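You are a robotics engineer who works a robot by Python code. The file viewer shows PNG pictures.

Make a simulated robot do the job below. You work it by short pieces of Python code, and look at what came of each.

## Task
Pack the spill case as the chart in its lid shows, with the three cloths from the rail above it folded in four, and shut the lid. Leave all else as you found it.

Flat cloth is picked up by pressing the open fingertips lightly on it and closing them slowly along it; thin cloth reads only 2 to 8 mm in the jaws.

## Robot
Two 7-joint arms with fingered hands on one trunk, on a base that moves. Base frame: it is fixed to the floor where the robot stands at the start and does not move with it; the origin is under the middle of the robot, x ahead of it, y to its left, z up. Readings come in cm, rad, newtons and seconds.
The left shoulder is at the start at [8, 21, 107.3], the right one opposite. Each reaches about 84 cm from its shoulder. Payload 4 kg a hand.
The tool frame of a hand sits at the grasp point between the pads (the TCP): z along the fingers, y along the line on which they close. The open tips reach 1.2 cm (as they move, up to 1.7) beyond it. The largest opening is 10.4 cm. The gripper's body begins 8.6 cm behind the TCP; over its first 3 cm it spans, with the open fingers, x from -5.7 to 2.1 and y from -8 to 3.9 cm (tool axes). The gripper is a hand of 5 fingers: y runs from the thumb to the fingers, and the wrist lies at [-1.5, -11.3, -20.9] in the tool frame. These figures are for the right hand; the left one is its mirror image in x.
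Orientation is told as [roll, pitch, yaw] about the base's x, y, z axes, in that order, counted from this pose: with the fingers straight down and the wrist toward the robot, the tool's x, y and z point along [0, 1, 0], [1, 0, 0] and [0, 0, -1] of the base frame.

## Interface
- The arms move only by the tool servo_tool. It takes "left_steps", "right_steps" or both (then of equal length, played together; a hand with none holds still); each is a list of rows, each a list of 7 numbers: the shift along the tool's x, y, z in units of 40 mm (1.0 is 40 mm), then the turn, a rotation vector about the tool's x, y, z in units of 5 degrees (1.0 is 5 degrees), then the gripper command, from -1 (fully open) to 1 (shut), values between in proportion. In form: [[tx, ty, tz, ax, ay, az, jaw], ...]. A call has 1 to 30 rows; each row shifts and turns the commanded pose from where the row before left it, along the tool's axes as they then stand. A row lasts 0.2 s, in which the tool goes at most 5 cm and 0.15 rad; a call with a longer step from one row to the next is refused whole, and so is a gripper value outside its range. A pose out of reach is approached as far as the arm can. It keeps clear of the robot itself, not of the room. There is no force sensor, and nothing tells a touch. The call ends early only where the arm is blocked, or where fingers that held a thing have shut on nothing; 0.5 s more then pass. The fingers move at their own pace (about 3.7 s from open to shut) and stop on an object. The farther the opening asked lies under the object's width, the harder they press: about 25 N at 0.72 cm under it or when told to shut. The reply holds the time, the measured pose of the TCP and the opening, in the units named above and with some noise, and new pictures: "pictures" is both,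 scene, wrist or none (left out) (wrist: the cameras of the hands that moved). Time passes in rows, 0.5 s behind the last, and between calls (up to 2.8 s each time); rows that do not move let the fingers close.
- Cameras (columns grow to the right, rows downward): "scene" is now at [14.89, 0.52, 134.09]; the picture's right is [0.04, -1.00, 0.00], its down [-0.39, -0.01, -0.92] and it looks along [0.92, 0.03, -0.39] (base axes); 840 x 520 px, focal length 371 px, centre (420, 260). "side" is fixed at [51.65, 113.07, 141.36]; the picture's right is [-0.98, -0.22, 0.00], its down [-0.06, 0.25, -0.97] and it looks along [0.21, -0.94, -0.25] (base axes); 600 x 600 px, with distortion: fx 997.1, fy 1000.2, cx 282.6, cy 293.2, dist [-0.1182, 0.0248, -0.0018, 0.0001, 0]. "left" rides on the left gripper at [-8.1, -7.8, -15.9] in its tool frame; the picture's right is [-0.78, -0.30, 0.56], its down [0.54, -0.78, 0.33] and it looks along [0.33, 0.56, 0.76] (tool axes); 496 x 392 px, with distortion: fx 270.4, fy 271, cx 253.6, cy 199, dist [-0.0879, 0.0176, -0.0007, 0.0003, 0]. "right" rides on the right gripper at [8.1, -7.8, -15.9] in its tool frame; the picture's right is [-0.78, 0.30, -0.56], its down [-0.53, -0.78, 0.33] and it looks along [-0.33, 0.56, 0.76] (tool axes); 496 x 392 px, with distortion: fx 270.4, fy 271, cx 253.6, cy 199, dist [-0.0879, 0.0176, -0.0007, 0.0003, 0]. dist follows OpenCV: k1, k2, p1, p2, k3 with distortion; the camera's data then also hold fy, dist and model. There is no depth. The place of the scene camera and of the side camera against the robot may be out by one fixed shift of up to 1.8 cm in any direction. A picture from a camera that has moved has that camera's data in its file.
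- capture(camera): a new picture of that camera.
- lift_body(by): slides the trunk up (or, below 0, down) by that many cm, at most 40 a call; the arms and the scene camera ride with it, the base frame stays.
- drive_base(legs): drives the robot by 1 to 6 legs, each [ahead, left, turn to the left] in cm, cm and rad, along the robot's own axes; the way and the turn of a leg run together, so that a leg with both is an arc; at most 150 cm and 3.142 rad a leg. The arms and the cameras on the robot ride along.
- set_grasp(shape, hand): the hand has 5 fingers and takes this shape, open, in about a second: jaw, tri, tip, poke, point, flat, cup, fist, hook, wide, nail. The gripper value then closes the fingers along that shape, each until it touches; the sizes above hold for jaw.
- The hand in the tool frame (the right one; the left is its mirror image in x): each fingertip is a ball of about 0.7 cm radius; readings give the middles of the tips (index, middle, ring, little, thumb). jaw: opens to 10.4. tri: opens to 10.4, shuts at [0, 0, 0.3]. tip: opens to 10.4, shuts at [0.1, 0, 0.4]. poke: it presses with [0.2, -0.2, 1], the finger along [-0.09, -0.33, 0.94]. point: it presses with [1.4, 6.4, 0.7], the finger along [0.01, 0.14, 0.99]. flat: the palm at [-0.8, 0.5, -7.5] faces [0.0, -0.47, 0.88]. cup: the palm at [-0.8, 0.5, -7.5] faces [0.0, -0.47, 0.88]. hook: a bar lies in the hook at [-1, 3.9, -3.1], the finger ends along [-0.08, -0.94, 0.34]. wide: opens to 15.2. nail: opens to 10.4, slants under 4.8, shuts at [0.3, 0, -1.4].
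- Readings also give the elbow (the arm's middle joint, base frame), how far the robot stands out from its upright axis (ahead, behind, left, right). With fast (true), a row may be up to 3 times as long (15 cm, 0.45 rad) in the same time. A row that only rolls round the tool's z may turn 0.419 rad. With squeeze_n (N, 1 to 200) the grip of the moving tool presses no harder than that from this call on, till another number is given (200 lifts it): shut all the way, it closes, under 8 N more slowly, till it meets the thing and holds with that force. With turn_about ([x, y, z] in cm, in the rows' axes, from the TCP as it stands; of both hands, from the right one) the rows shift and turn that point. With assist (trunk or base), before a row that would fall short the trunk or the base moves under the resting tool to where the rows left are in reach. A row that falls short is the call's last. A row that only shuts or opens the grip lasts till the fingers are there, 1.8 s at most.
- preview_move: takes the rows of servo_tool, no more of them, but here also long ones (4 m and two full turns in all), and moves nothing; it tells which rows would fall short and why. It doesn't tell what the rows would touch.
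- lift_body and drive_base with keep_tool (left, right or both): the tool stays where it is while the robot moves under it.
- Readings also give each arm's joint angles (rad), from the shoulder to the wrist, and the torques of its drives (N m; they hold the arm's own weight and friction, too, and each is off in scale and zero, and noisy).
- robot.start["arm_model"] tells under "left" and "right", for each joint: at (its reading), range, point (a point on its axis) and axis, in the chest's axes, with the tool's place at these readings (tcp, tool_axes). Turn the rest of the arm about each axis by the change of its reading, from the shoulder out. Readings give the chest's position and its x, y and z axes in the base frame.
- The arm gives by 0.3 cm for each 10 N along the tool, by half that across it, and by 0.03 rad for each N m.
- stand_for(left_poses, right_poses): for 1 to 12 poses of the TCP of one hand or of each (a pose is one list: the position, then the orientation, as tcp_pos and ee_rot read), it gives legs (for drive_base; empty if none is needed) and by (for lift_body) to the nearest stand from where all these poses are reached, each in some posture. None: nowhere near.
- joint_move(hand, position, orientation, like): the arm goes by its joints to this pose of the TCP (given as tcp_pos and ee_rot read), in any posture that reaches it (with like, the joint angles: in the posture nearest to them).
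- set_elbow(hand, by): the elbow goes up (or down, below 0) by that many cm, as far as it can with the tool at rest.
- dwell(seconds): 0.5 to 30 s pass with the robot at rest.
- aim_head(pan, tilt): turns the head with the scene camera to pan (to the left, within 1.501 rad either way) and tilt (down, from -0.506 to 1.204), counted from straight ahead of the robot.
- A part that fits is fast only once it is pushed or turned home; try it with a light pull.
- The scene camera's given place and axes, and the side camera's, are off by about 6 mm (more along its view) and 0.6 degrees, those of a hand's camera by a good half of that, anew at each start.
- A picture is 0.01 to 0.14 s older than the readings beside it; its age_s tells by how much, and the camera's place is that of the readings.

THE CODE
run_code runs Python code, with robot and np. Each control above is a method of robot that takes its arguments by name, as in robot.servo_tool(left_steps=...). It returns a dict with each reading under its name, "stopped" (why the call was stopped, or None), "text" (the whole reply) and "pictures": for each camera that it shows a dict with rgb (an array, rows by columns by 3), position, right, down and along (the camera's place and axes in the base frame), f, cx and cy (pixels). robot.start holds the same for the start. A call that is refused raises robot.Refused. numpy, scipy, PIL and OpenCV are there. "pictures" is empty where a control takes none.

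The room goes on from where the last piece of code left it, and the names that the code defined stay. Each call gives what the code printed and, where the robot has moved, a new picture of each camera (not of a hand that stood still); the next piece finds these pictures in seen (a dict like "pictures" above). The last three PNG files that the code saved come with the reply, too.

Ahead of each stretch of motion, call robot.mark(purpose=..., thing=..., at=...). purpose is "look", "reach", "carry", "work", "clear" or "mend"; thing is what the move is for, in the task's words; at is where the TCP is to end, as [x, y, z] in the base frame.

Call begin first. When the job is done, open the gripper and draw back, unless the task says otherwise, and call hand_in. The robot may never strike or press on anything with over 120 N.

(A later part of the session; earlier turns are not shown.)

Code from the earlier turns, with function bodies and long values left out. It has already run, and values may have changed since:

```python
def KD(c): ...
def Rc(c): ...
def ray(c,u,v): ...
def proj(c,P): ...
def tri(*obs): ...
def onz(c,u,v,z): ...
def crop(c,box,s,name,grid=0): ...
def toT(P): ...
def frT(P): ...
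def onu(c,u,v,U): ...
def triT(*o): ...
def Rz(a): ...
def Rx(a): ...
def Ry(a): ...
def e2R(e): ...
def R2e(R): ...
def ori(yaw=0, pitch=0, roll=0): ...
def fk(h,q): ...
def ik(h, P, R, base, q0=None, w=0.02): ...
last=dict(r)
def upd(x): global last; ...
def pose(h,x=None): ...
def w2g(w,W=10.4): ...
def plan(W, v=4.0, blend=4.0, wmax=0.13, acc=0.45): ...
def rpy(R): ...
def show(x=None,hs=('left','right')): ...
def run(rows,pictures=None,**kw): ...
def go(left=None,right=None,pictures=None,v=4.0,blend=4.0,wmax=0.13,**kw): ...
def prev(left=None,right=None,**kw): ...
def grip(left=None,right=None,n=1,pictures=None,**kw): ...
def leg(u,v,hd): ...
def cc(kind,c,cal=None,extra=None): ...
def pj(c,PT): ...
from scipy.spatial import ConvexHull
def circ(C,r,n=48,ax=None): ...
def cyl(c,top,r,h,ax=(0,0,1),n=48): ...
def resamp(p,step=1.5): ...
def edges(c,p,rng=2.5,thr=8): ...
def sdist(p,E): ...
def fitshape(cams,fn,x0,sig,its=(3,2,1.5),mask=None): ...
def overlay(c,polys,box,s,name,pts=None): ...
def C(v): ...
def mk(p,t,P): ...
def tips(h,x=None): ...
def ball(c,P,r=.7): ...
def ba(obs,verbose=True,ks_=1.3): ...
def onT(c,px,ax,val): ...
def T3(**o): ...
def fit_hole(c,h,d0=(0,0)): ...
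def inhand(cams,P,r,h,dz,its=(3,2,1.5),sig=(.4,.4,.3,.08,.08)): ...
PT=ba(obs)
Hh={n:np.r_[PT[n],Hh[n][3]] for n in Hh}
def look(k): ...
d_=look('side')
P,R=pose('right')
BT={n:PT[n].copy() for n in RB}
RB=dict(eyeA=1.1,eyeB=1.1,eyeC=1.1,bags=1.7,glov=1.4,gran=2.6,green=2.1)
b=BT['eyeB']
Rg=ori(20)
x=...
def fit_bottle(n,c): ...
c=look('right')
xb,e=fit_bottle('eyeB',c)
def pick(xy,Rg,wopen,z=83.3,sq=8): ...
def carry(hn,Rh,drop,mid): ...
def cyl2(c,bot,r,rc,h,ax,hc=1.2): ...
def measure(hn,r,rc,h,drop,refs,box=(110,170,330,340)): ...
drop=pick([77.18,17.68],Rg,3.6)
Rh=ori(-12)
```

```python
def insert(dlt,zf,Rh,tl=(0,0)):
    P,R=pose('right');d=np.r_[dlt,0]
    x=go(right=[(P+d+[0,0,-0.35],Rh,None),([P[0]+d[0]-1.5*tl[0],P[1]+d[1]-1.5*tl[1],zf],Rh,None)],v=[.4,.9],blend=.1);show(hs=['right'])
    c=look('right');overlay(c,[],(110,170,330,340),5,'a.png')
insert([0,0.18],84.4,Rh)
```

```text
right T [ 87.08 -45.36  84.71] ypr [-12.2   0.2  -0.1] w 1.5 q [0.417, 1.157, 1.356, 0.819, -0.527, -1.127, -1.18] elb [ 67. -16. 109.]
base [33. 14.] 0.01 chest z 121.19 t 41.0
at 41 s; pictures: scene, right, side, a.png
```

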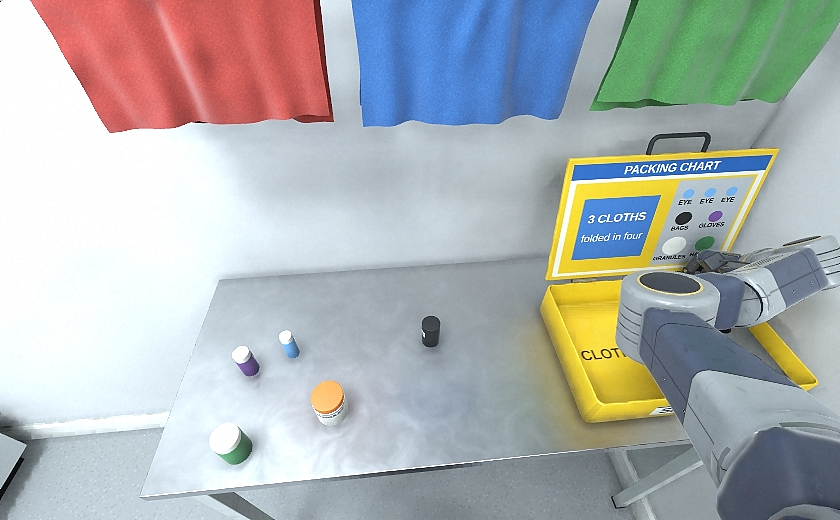

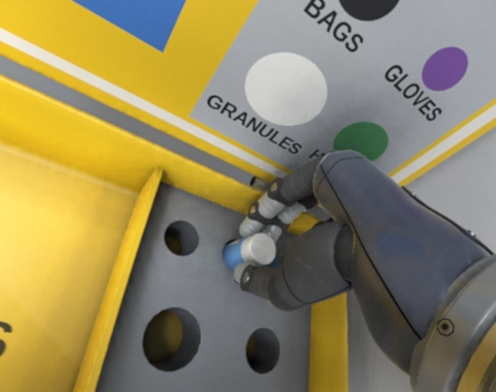

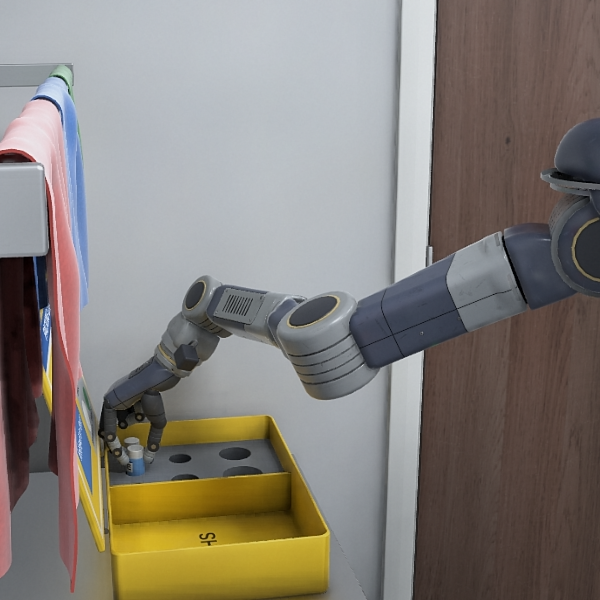

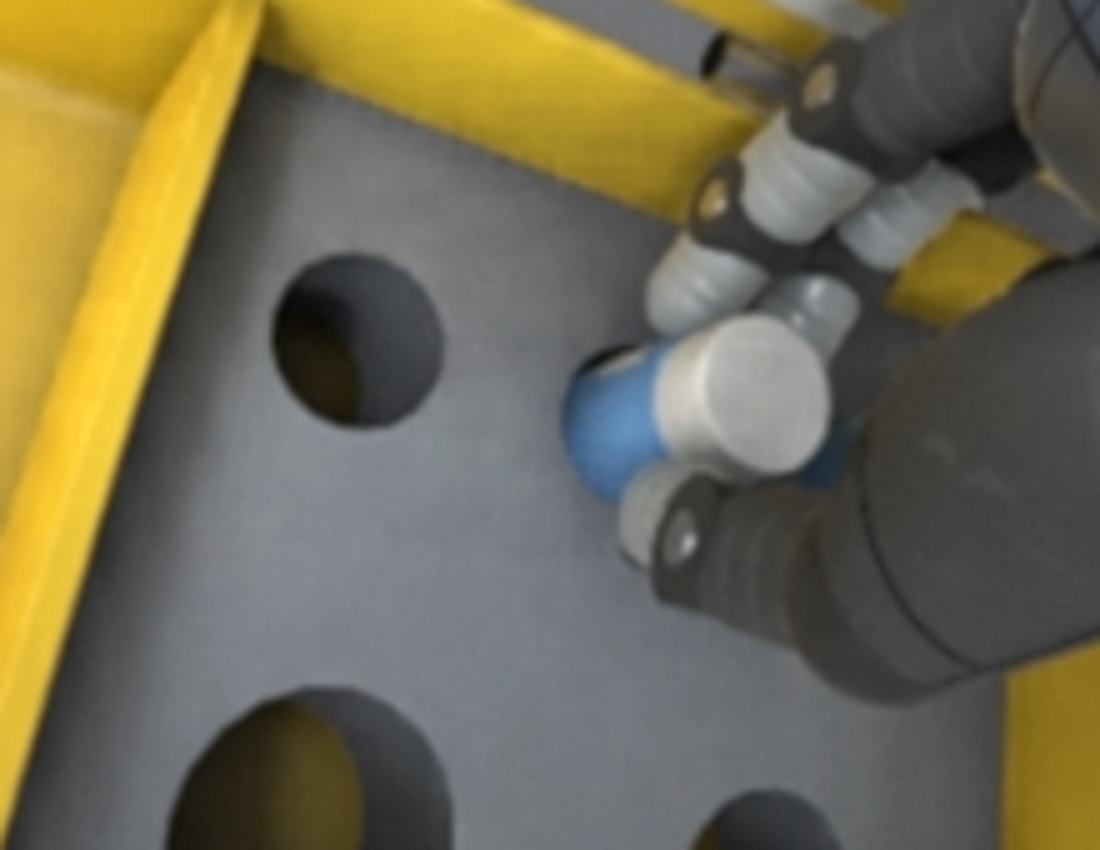

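```python
def release_and_reach(thing,wrel,n,thing2,yaw,wopen,mid):
    P,R=pose('right');mk('clear',thing,P+[0,0,5])
    x=grip(right=wrel);P,R=pose('right');b=BT[n];Rg=ori(yaw)
    mk('reach',thing2,[b[0],b[1],83.3])
    x=go(right=[(P+[-0.2,0,3.5],None,wrel),([P[0]-3,P[1]+5,91],None,max(wrel,3))]+[(m[0],m[1],wopen) for m in mid]+[([b[0],b[1],90.5],Rg,wopen),([b[0],b[1],86.5],Rg,wopen)],v=[2,4]+[4.4]*(len(mid)+1)+[2]);show(hs=['right'])
    c=look('right');b=BT[n];h=b[2]-77.9
    xb,e=fitshape([c],lambda c,x:cyl2(c,[x[0],x[1],77.9],RBB[n][0],RBB[n][1],x[2]-77.9,(0,0,1)),b,np.array([1,1,.15]),its=(5,3,1.5));print(xb.round(2),round(e,2),b.round(2))
    overlay(c,[cyl2(c,[xb[0],xb[1],77.9],RBB[n][0],RBB[n][1],xb[2]-77.9,(0,0,1))],(130,170,330,340),5,'a.png')
    return xb,Rg
RBB=dict(eyeC=(1.17,1.1),bags=(1.75,1.75),glov=(1.45,1.4),gran=(2.65,2.55),green=(2.15,2.05))
xb,Rg=release_and_reach('eye wash bottle',2.4,'eyeC','eye wash bottle',35,4.2,[([79,5,91.5],ori(12))])
```

```text
right T [84.98 35.49 86.49] ypr [35.2 -0.5  0.3] w 4.1 q [-1.264, 1.201, 1.447, 0.972, -0.944, -0.862, -0.419] elb [ 47.  20. 110.]
base [33. 14.] 0.01 chest z 121.25 t 47.5
[85.19 35.4  84.23] 0.22 [85.23 35.38 84.07]
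at 47 s; pictures: scene, right, side, a.png
```

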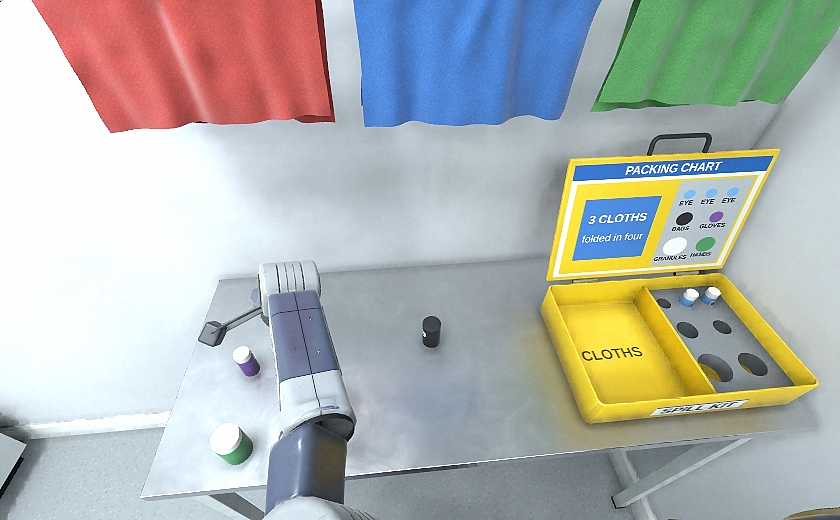

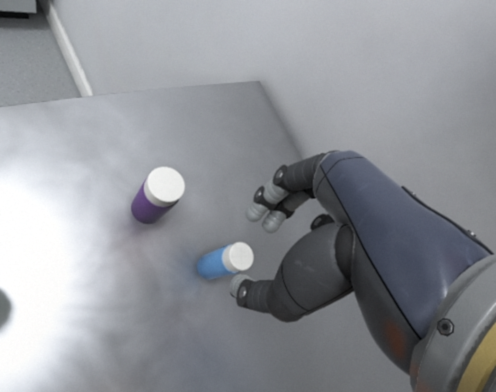

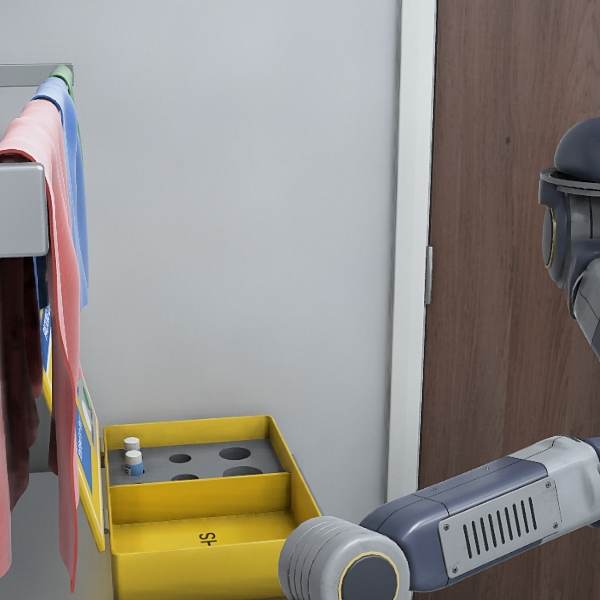

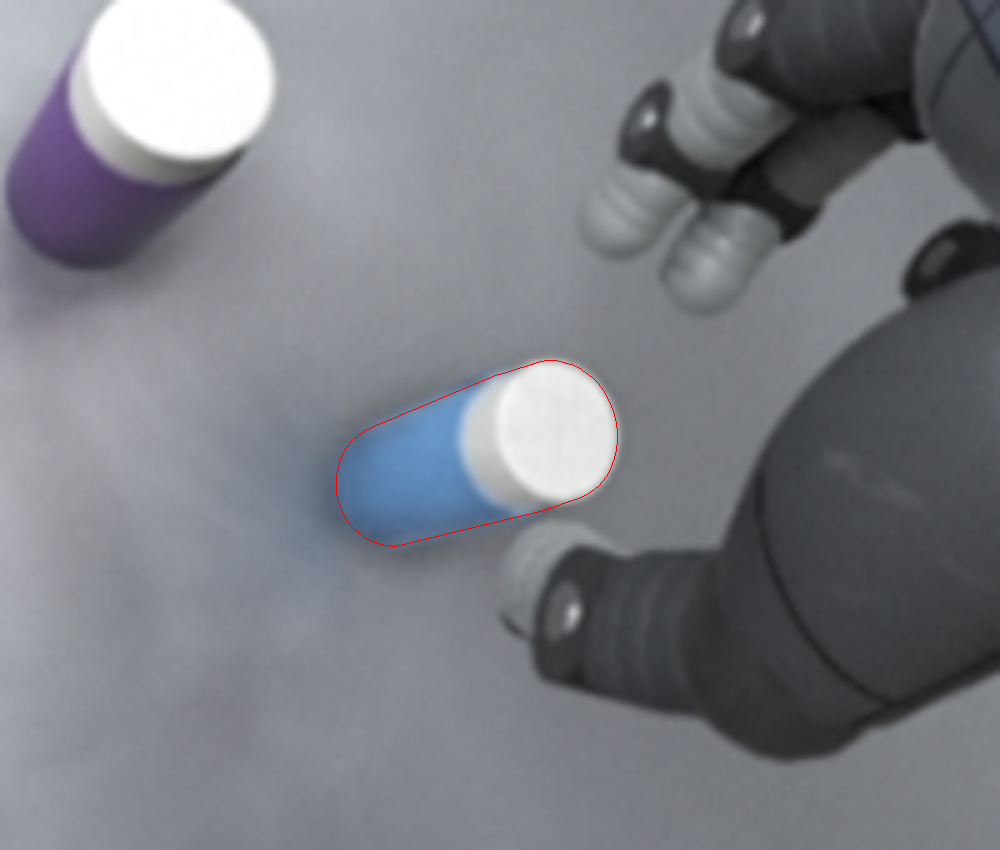

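```python
drop=pick(xb[:2],Rg,3.6,z=83.5)
mk('carry','eye wash bottle',[87.3,-40.6,84])
Rh=ori(-25);carry('e1',Rh,drop,[([78,-10,93.5],ori(-3),None)])
dlt,tl=measure('e1',1.17,1.1,6.3,drop,['hb','hg'])
```

```text
right T [85.17 35.43 83.47] ypr [35.1  0.3 -0. ] w 1.63 q [-1.246, 1.143, 1.452, 0.922, -0.908, -0.787, -0.412] elb [ 48.  20. 109.]
base [33.1 14. ] 0.01 chest z 121.25 t 50.1
[[0.91, 1.4, 0.41], [-0.89, 1.35, 0.28], [-2.48, -0.78, -5.95], [-3.62, -0.79, -6.67], [-0.05, -1.79, 0.32]]
right T [ 87.22 -40.67  88.14] ypr [-25.1   0.1   0.1] w 1.66 q [0.127, 1.178, 1.44, 1.159, -0.641, -1.114, -0.958] elb [ 69.  -8. 110.]
base [33.1 14. ] 0.01 chest z 121.31 t 55.7
foot [ 87.17 -40.67  82.49] tilt [ 0.028 -0.036] fit 0.27 hole off [[-0.07, -0.13], [-0.07, -0.13]] delta [ 0.03 -0.05]
at 56 s; pictures: scene, right, side, a.png, b.png
```

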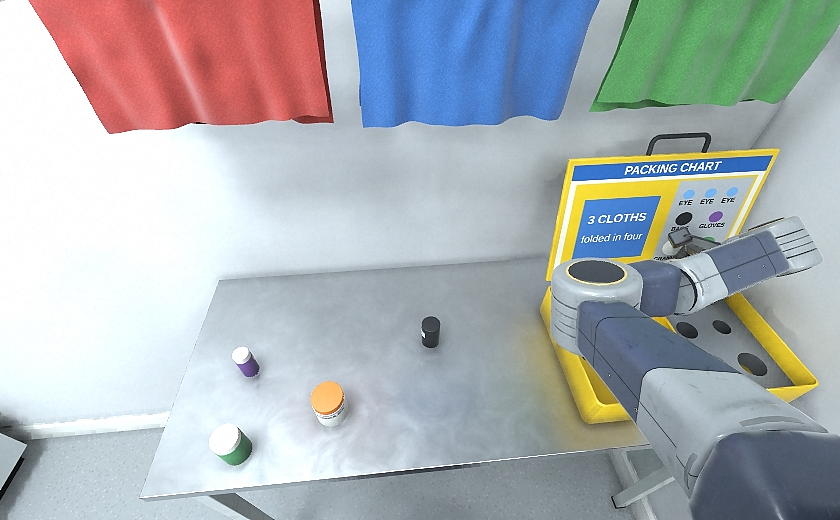

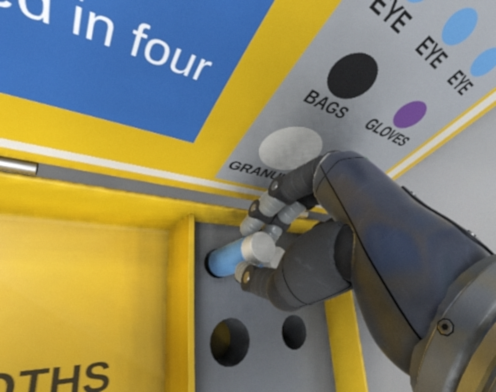

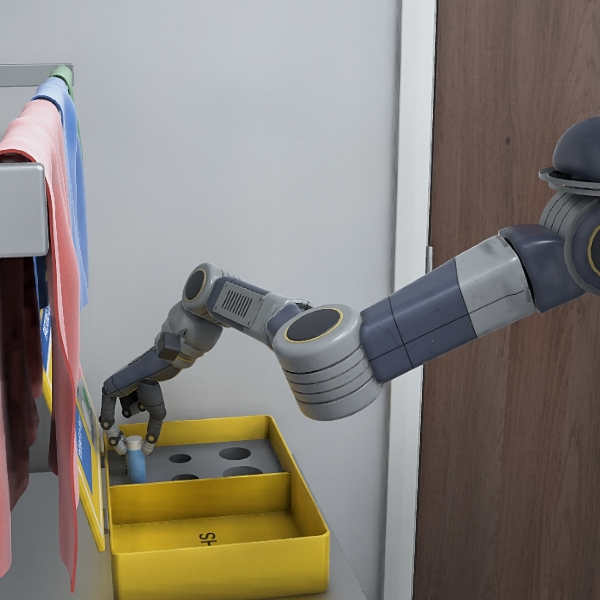

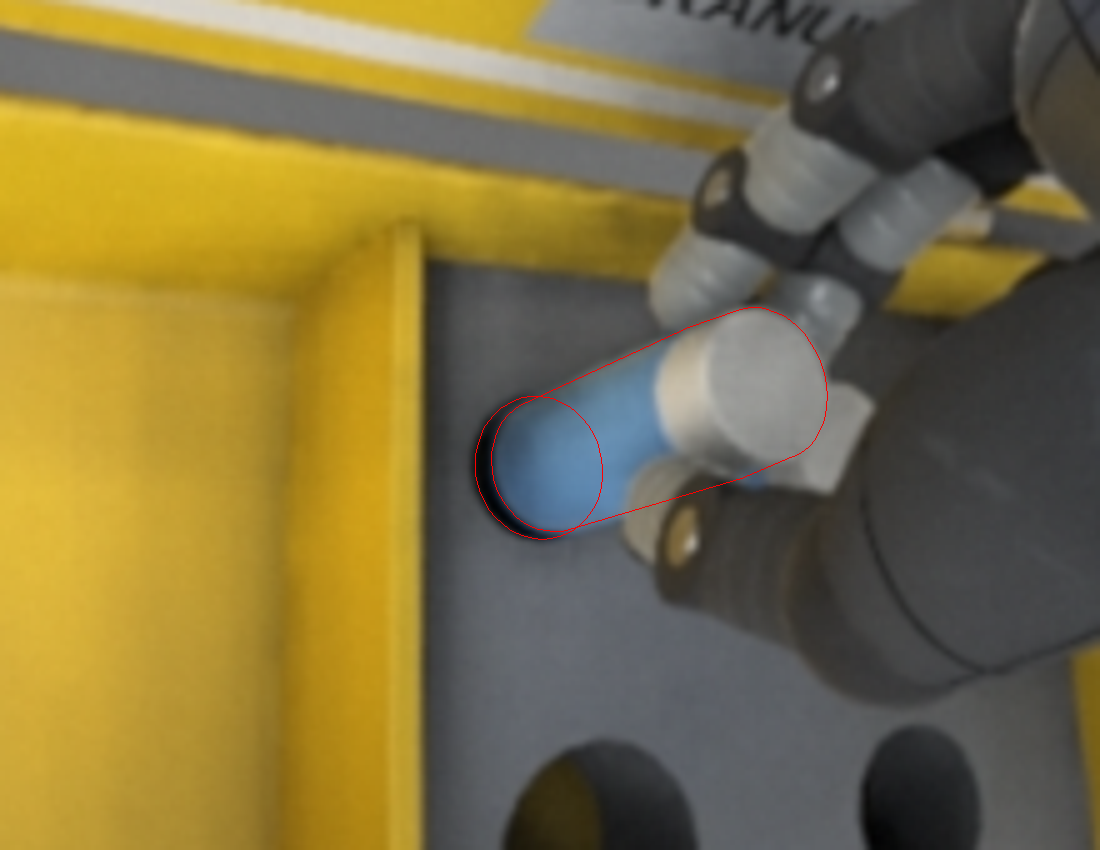

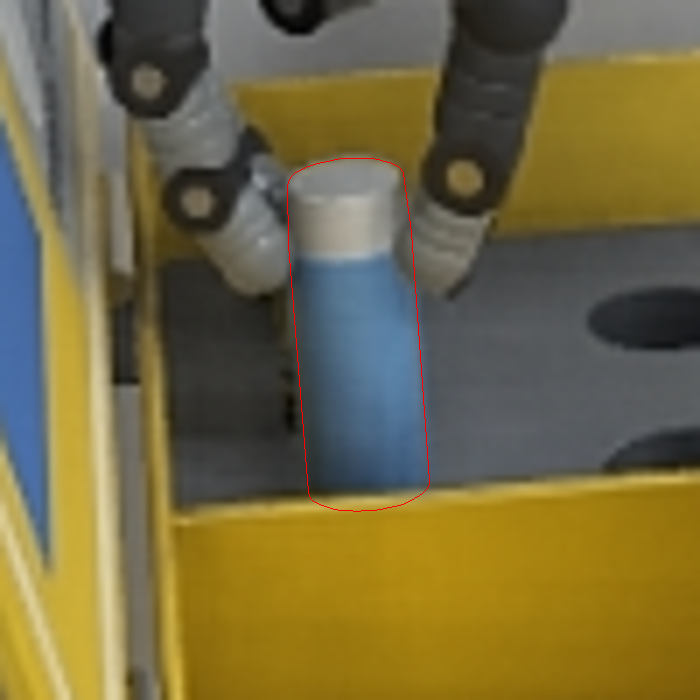

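```python
insert([0.03,-0.05],84.6,Rh,tl)
```

```text
right T [ 87.25 -40.67  84.61] ypr [-25.    0.1   0.1] w 1.63 q [0.141, 1.129, 1.478, 1.1, -0.604, -1.037, -0.983] elb [ 68.  -8. 108.]
base [33.1 14. ] 0.01 chest z 121.3 t 57.1
at 57 s; pictures: scene, right, side, a.png
```

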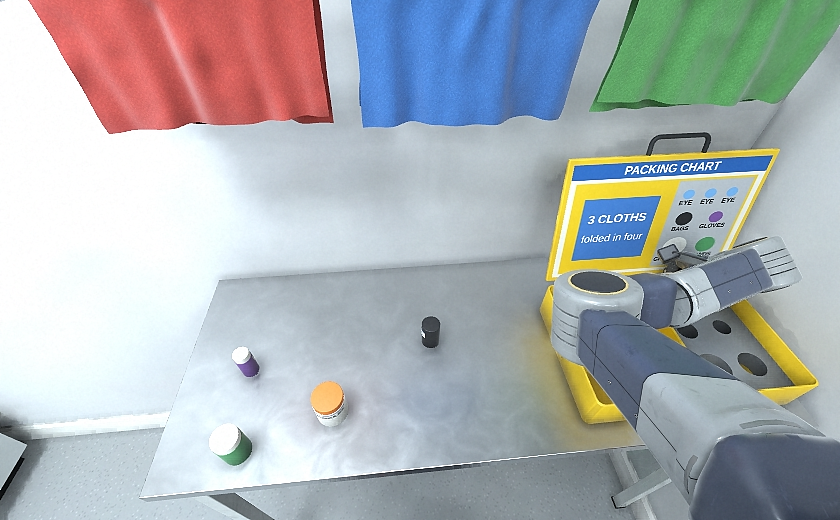

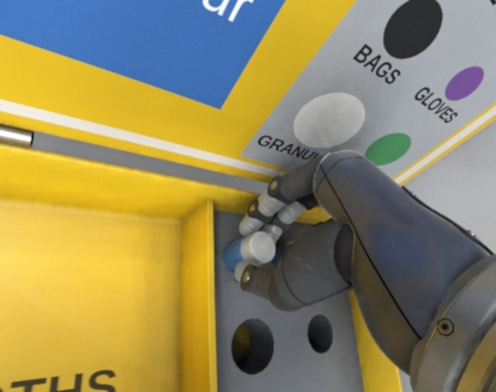

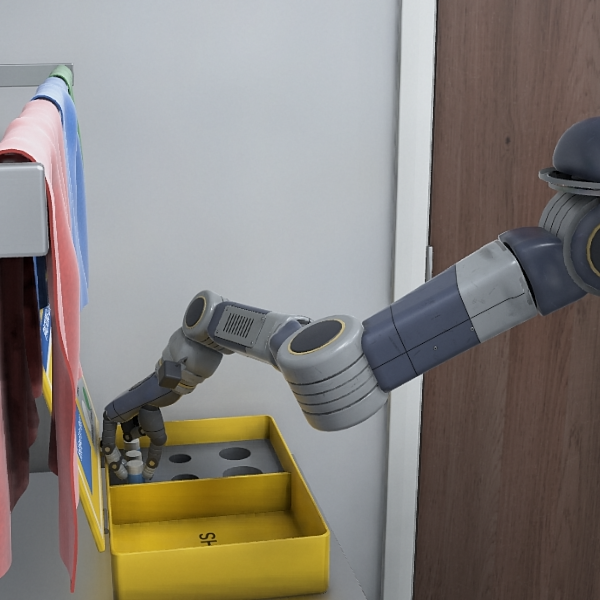

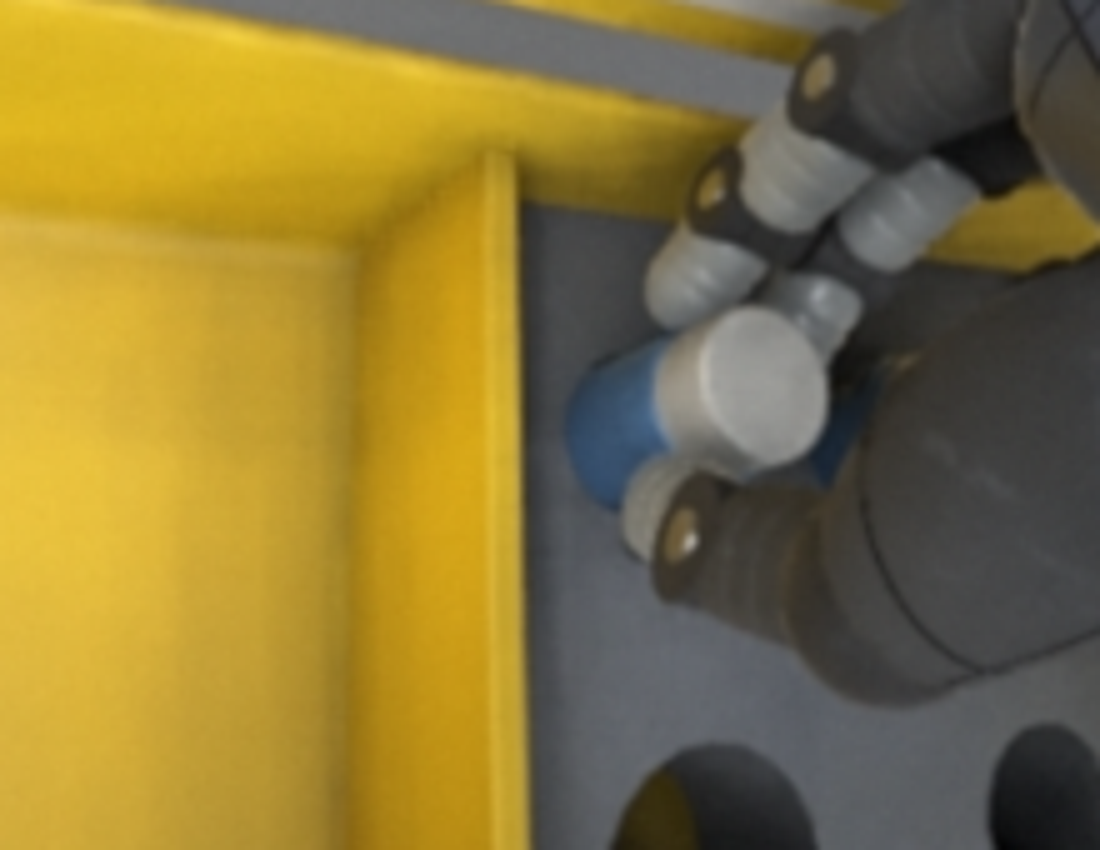

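```python
xb,Rg=release_and_reach('eye wash bottle',2.4,'glov','gloves tube',42,4.8,[([78,5,91.5],ori(12))])
```

```text
right T [82.32 42.76 86.29] ypr [42.1 -0.5  0.4] w 4.67 q [-1.243, 1.241, 1.424, 0.731, -1.052, -0.801, -0.305] elb [ 48.  21. 111.]
base [33. 14.] 0.01 chest z 121.25 t 63.6
[82.42 42.89 84.04] 0.23 [82.48 42.71 83.89]
at 64 s; pictures: scene, right, side, a.png
```

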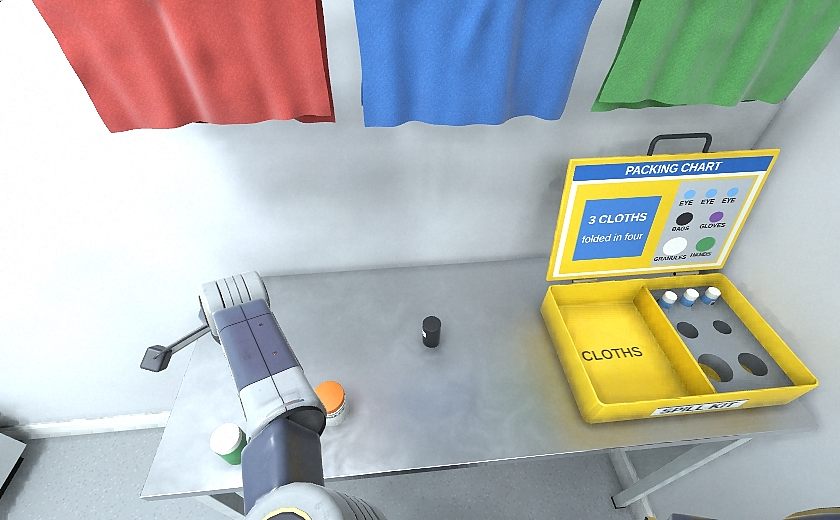

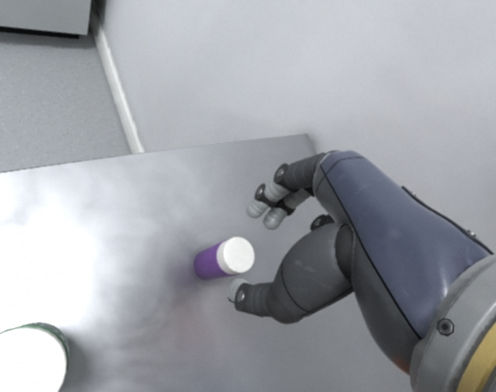

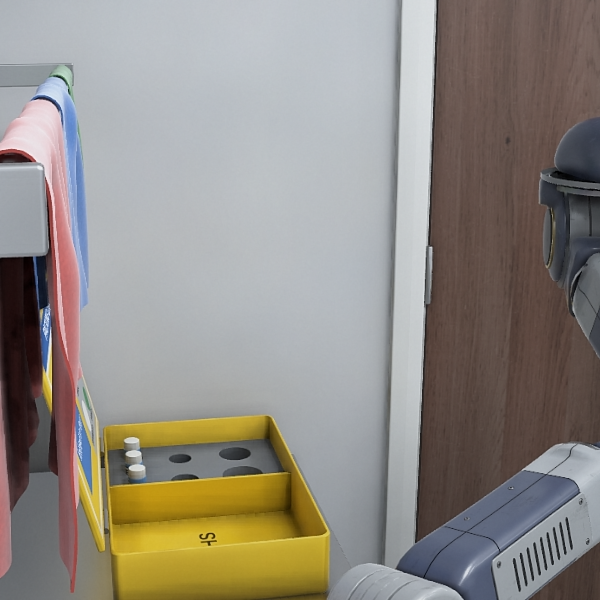

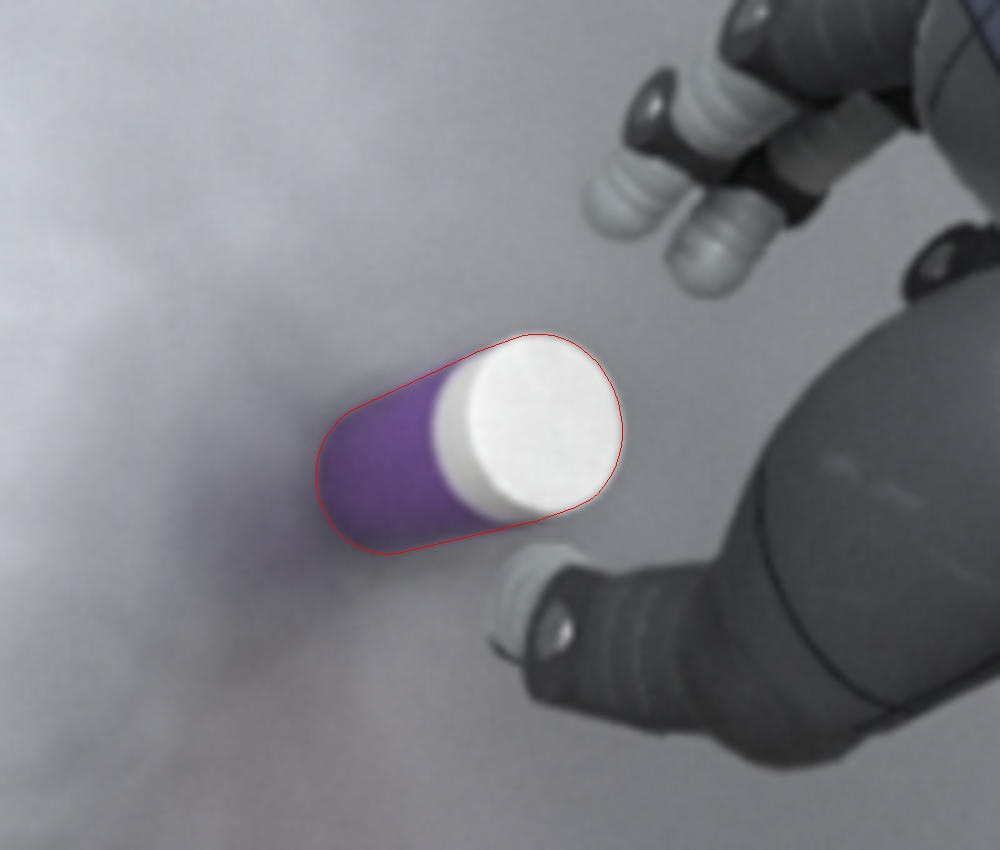

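```python
drop=pick(xb[:2],Rg,4.2,z=83.2)
mk('carry','gloves tube',[80.6,-48.9,84])
Rh=ori(-22);carry('hg',Rh,drop,[([77,-10,93.5],ori(-3),None)])
dlt,tl=measure('hg',1.45,1.4,6.15,drop,['hb','hH'])
```

```text
right T [82.45 42.91 83.26] ypr [42.1 -0.  -0.2] w 2.27 q [-1.213, 1.197, 1.438, 0.651, -1.077, -0.719, -0.267] elb [ 49.  20. 110.]
base [33.1 14. ] 0.01 chest z 121.32 t 66.2
[[0.9, 1.69, 0.41], [-0.87, 1.63, 0.42], [-2.42, -0.69, -6.07], [-3.59, -0.79, -6.62], [-0.04, -2.15, 0.34]]
right T [ 80.51 -49.03  87.93] ypr [-22.2  -0.    0.2] w 2.24 q [0.424, 1.196, 1.417, 1.044, -0.574, -1.222, -1.183] elb [ 67. -16. 110.]
base [33.1 14. ] 0.01 chest z 121.28 t 72.4
foot [ 80.42 -49.03  82.56] tilt [ 0.035 -0.011] fit 0.24 hole off [[-0.02, -0.11], [-0.05, -0.11]] delta [0.2  0.11]
at 72 s; pictures: scene, right, side, a.png, b.png
```

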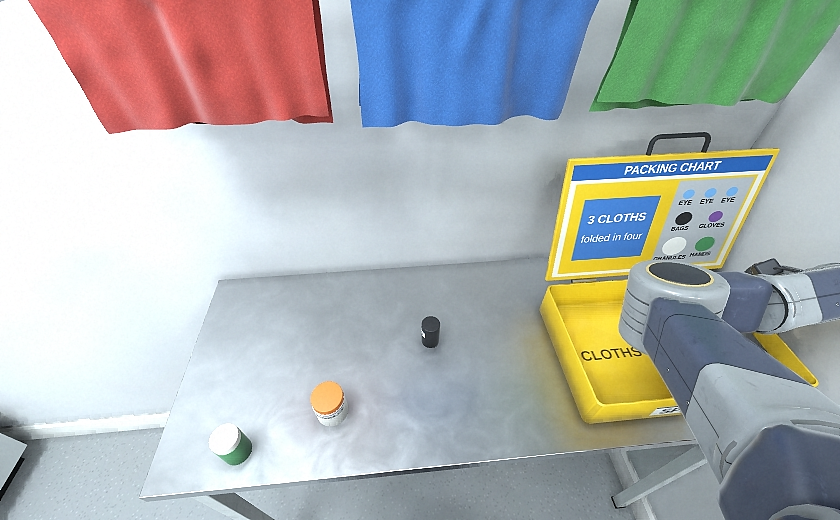

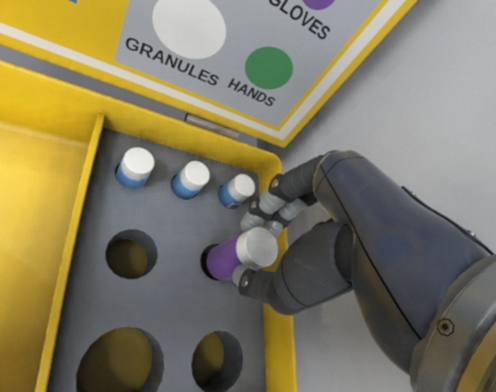

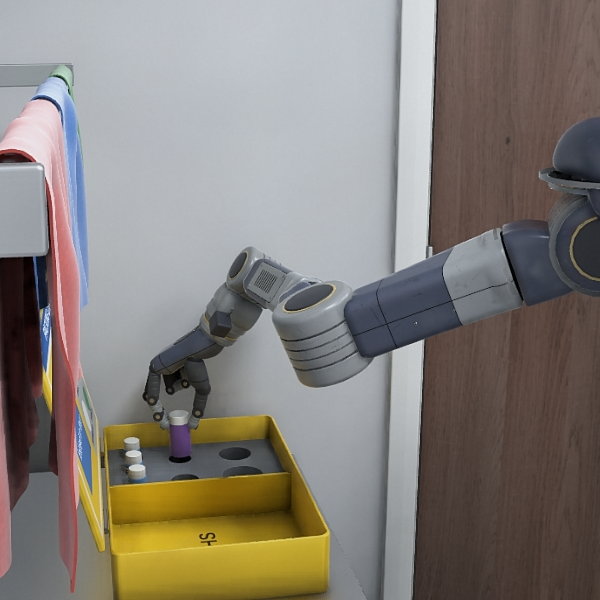

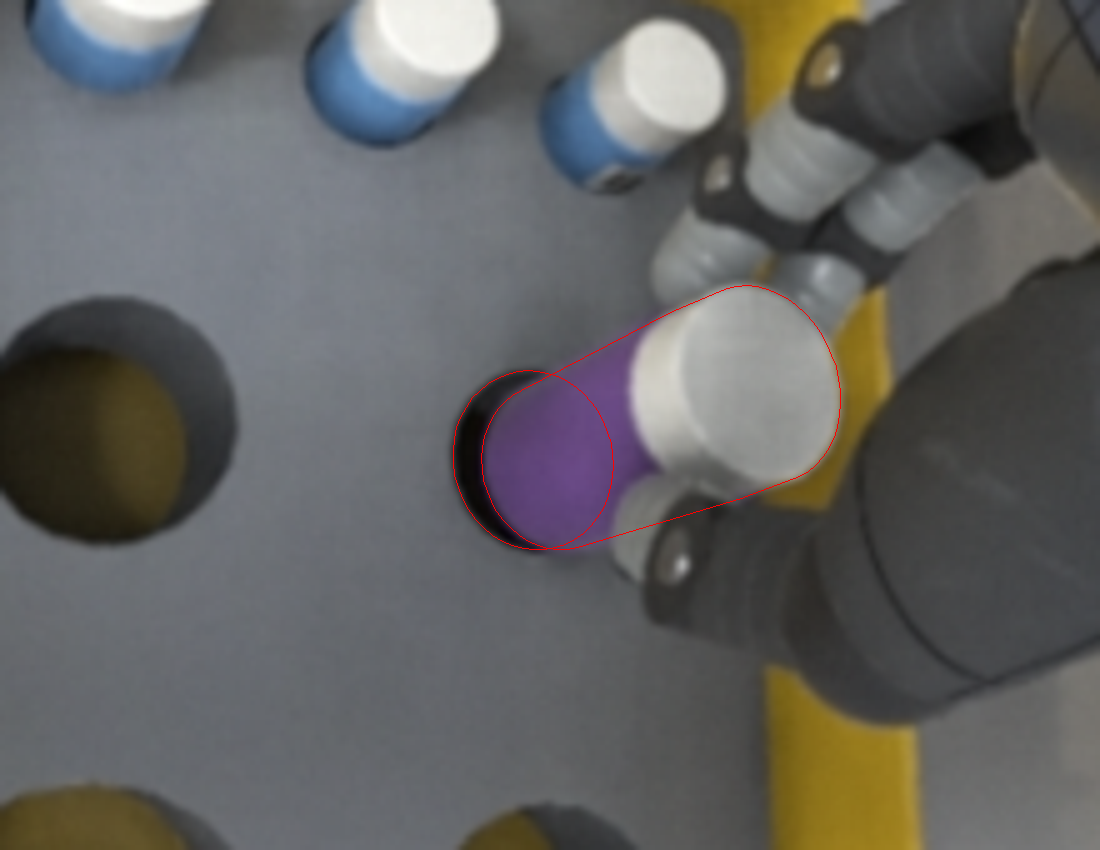

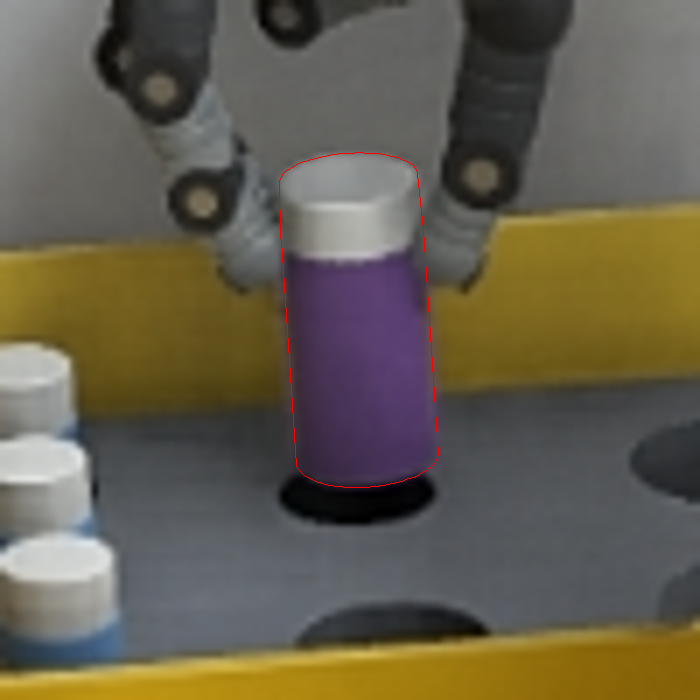

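```python
insert([0.2,0.1],83.9,Rh,tl)
```

```text
right T [ 80.7  -48.82  83.84] ypr [-22.1   0.1  -0.4] w 2.24 q [0.429, 1.134, 1.456, 0.983, -0.536, -1.126, -1.215] elb [ 67. -16. 108.]
base [33.1 14. ] 0.01 chest z 121.28 t 74.4
at 74 s; pictures: scene, right, side, a.png
```

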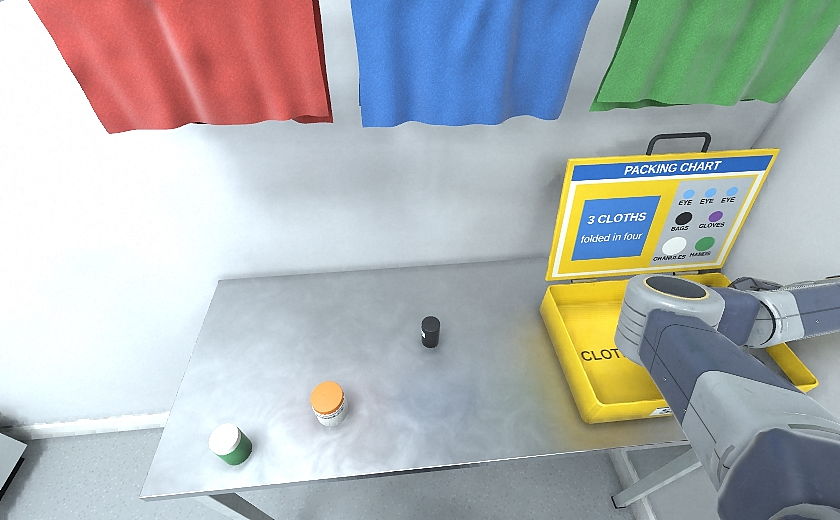

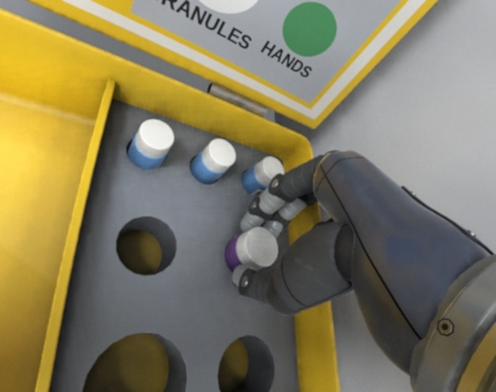

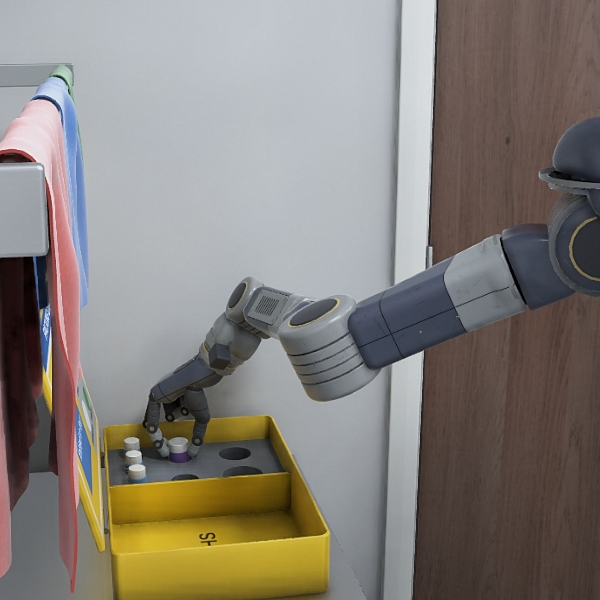

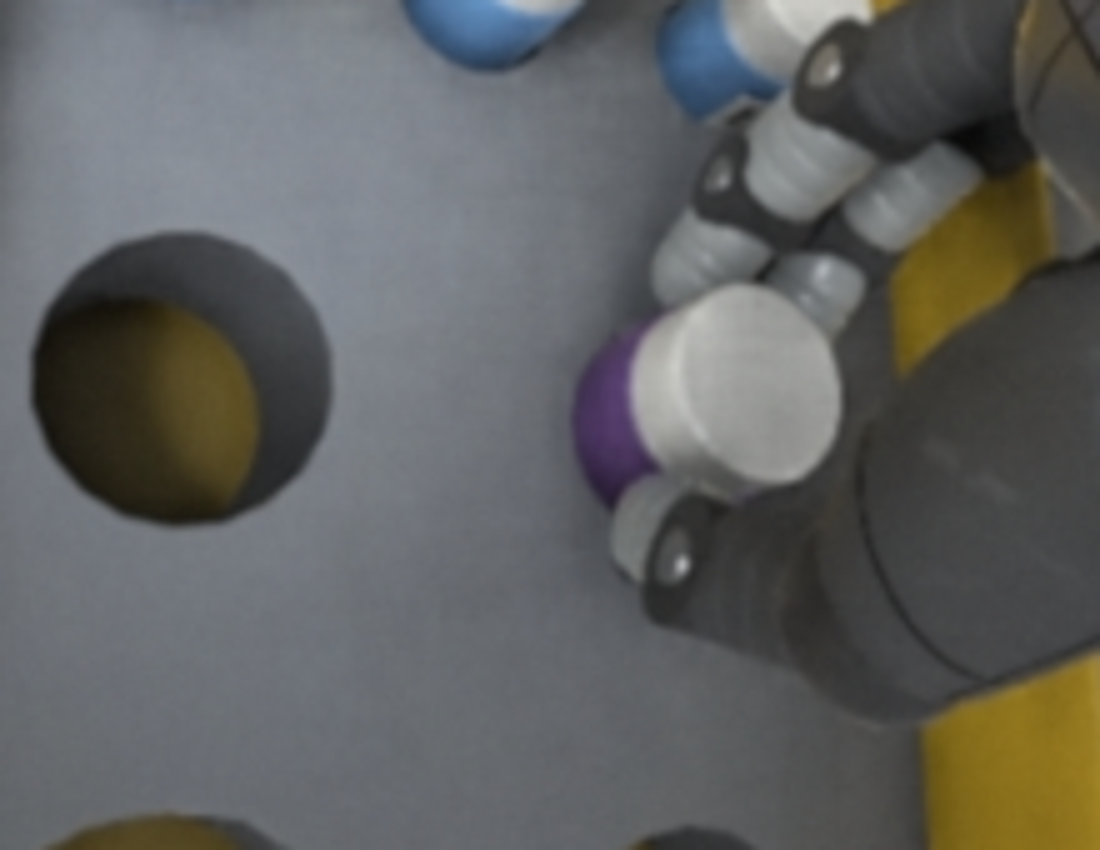

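```python
xb,Rg=release_and_reach('gloves tube',3.3,'bags','roll of bags',10,5.4,[([81,-12,91.5],ori(0))])
```

```text
right T [85.31  8.21 86.74] ypr [10.3 -0.   0.2] w 5.28 q [-1.223, 1.133, 1.684, 1.66, -0.674, -1.014, -0.794] elb [ 48.  20. 109.]
base [33.1 14. ] 0.01 chest z 121.29 t 79.9
[85.57  8.08 83.85] 0.22 [85.55  8.08 83.8 ]
at 80 s; pictures: scene, right, side, a.png
```

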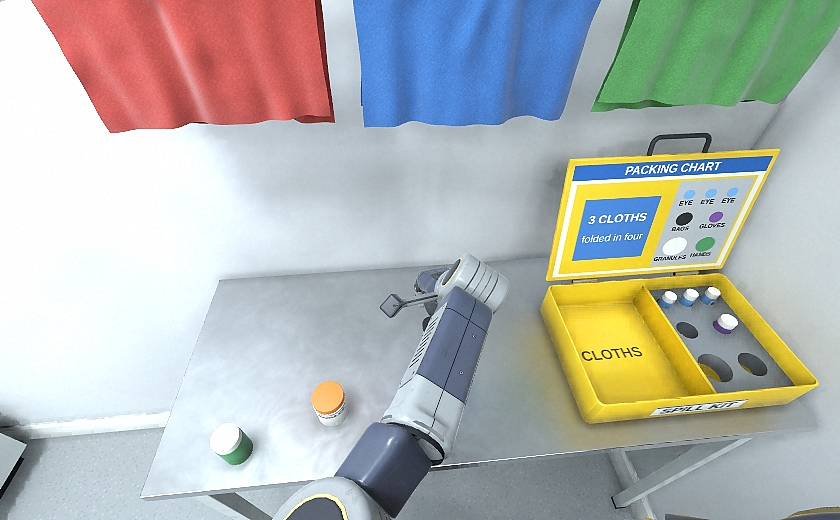

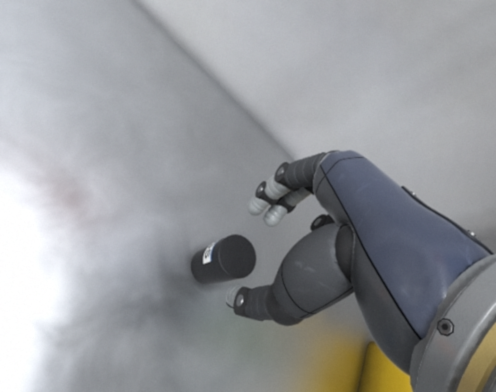

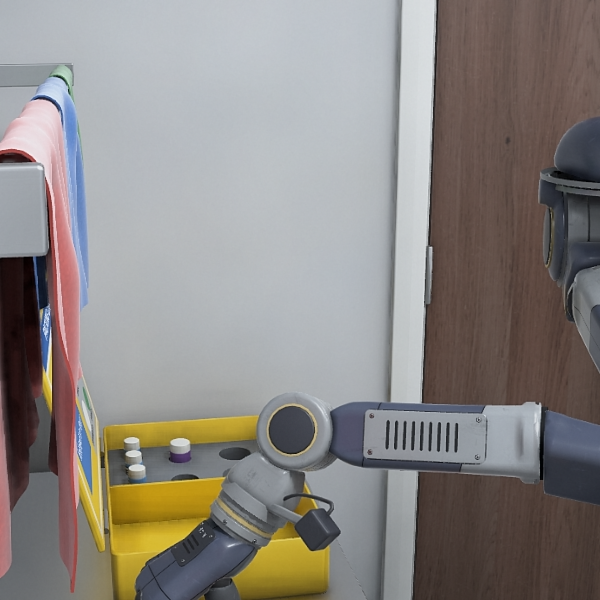

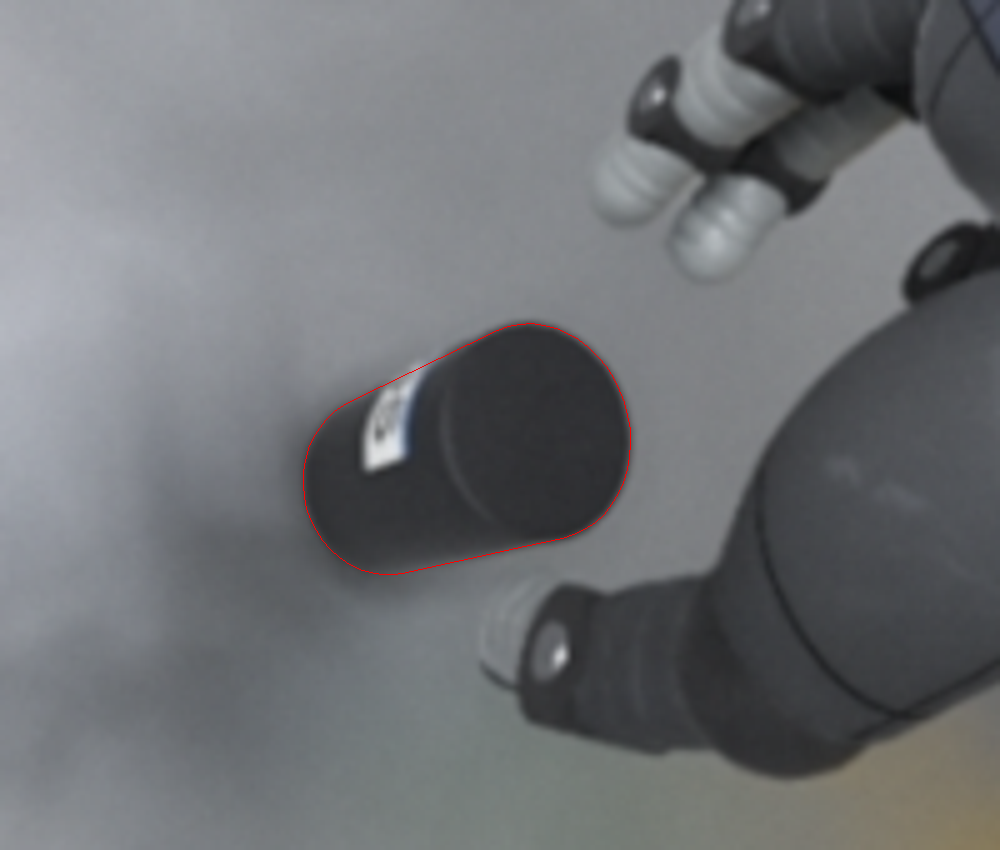

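```python
drop=pick(xb[:2],Rg,4.8,z=83.1)
mk('carry','roll of bags',[80.6,-41.7,84])
Rh=ori(-20);carry('hb',Rh,drop,[([80,-15,93.5],ori(-5),None)])
dlt,tl=measure('hb',1.73,1.73,5.95,drop,['hG','hH'])
```

```text
right T [85.65  7.99 83.16] ypr [9.9 0.2 0.1] w 2.69 q [-1.216, 1.058, 1.724, 1.588, -0.6, -0.941, -0.787] elb [ 48.  19. 107.]
base [33.1 14. ] 0.01 chest z 121.29 t 83.3
[[0.89, 2.04, 0.49], [-0.78, 2.0, 0.45], [-2.43, -0.71, -6.02], [-3.56, -0.73, -6.59], [0.01, -2.46, 0.27]]
right T [ 80.59 -41.72  87.85] ypr [-19.9  -0.2  -0.2] w 2.75 q [0.166, 1.176, 1.524, 1.326, -0.571, -1.274, -1.251] elb [ 69.  -9. 110.]
base [33.1 14. ] 0.01 chest z 121.28 t 87.5
foot [ 80.6  -41.72  82.49] tilt [ 0.015 -0.019] fit 0.25 hole off [[0.1, -0.16], [-0.05, -0.16]] delta [ 0.07 -0.03]
at 88 s; pictures: scene, right, side, a.png, b.png
```

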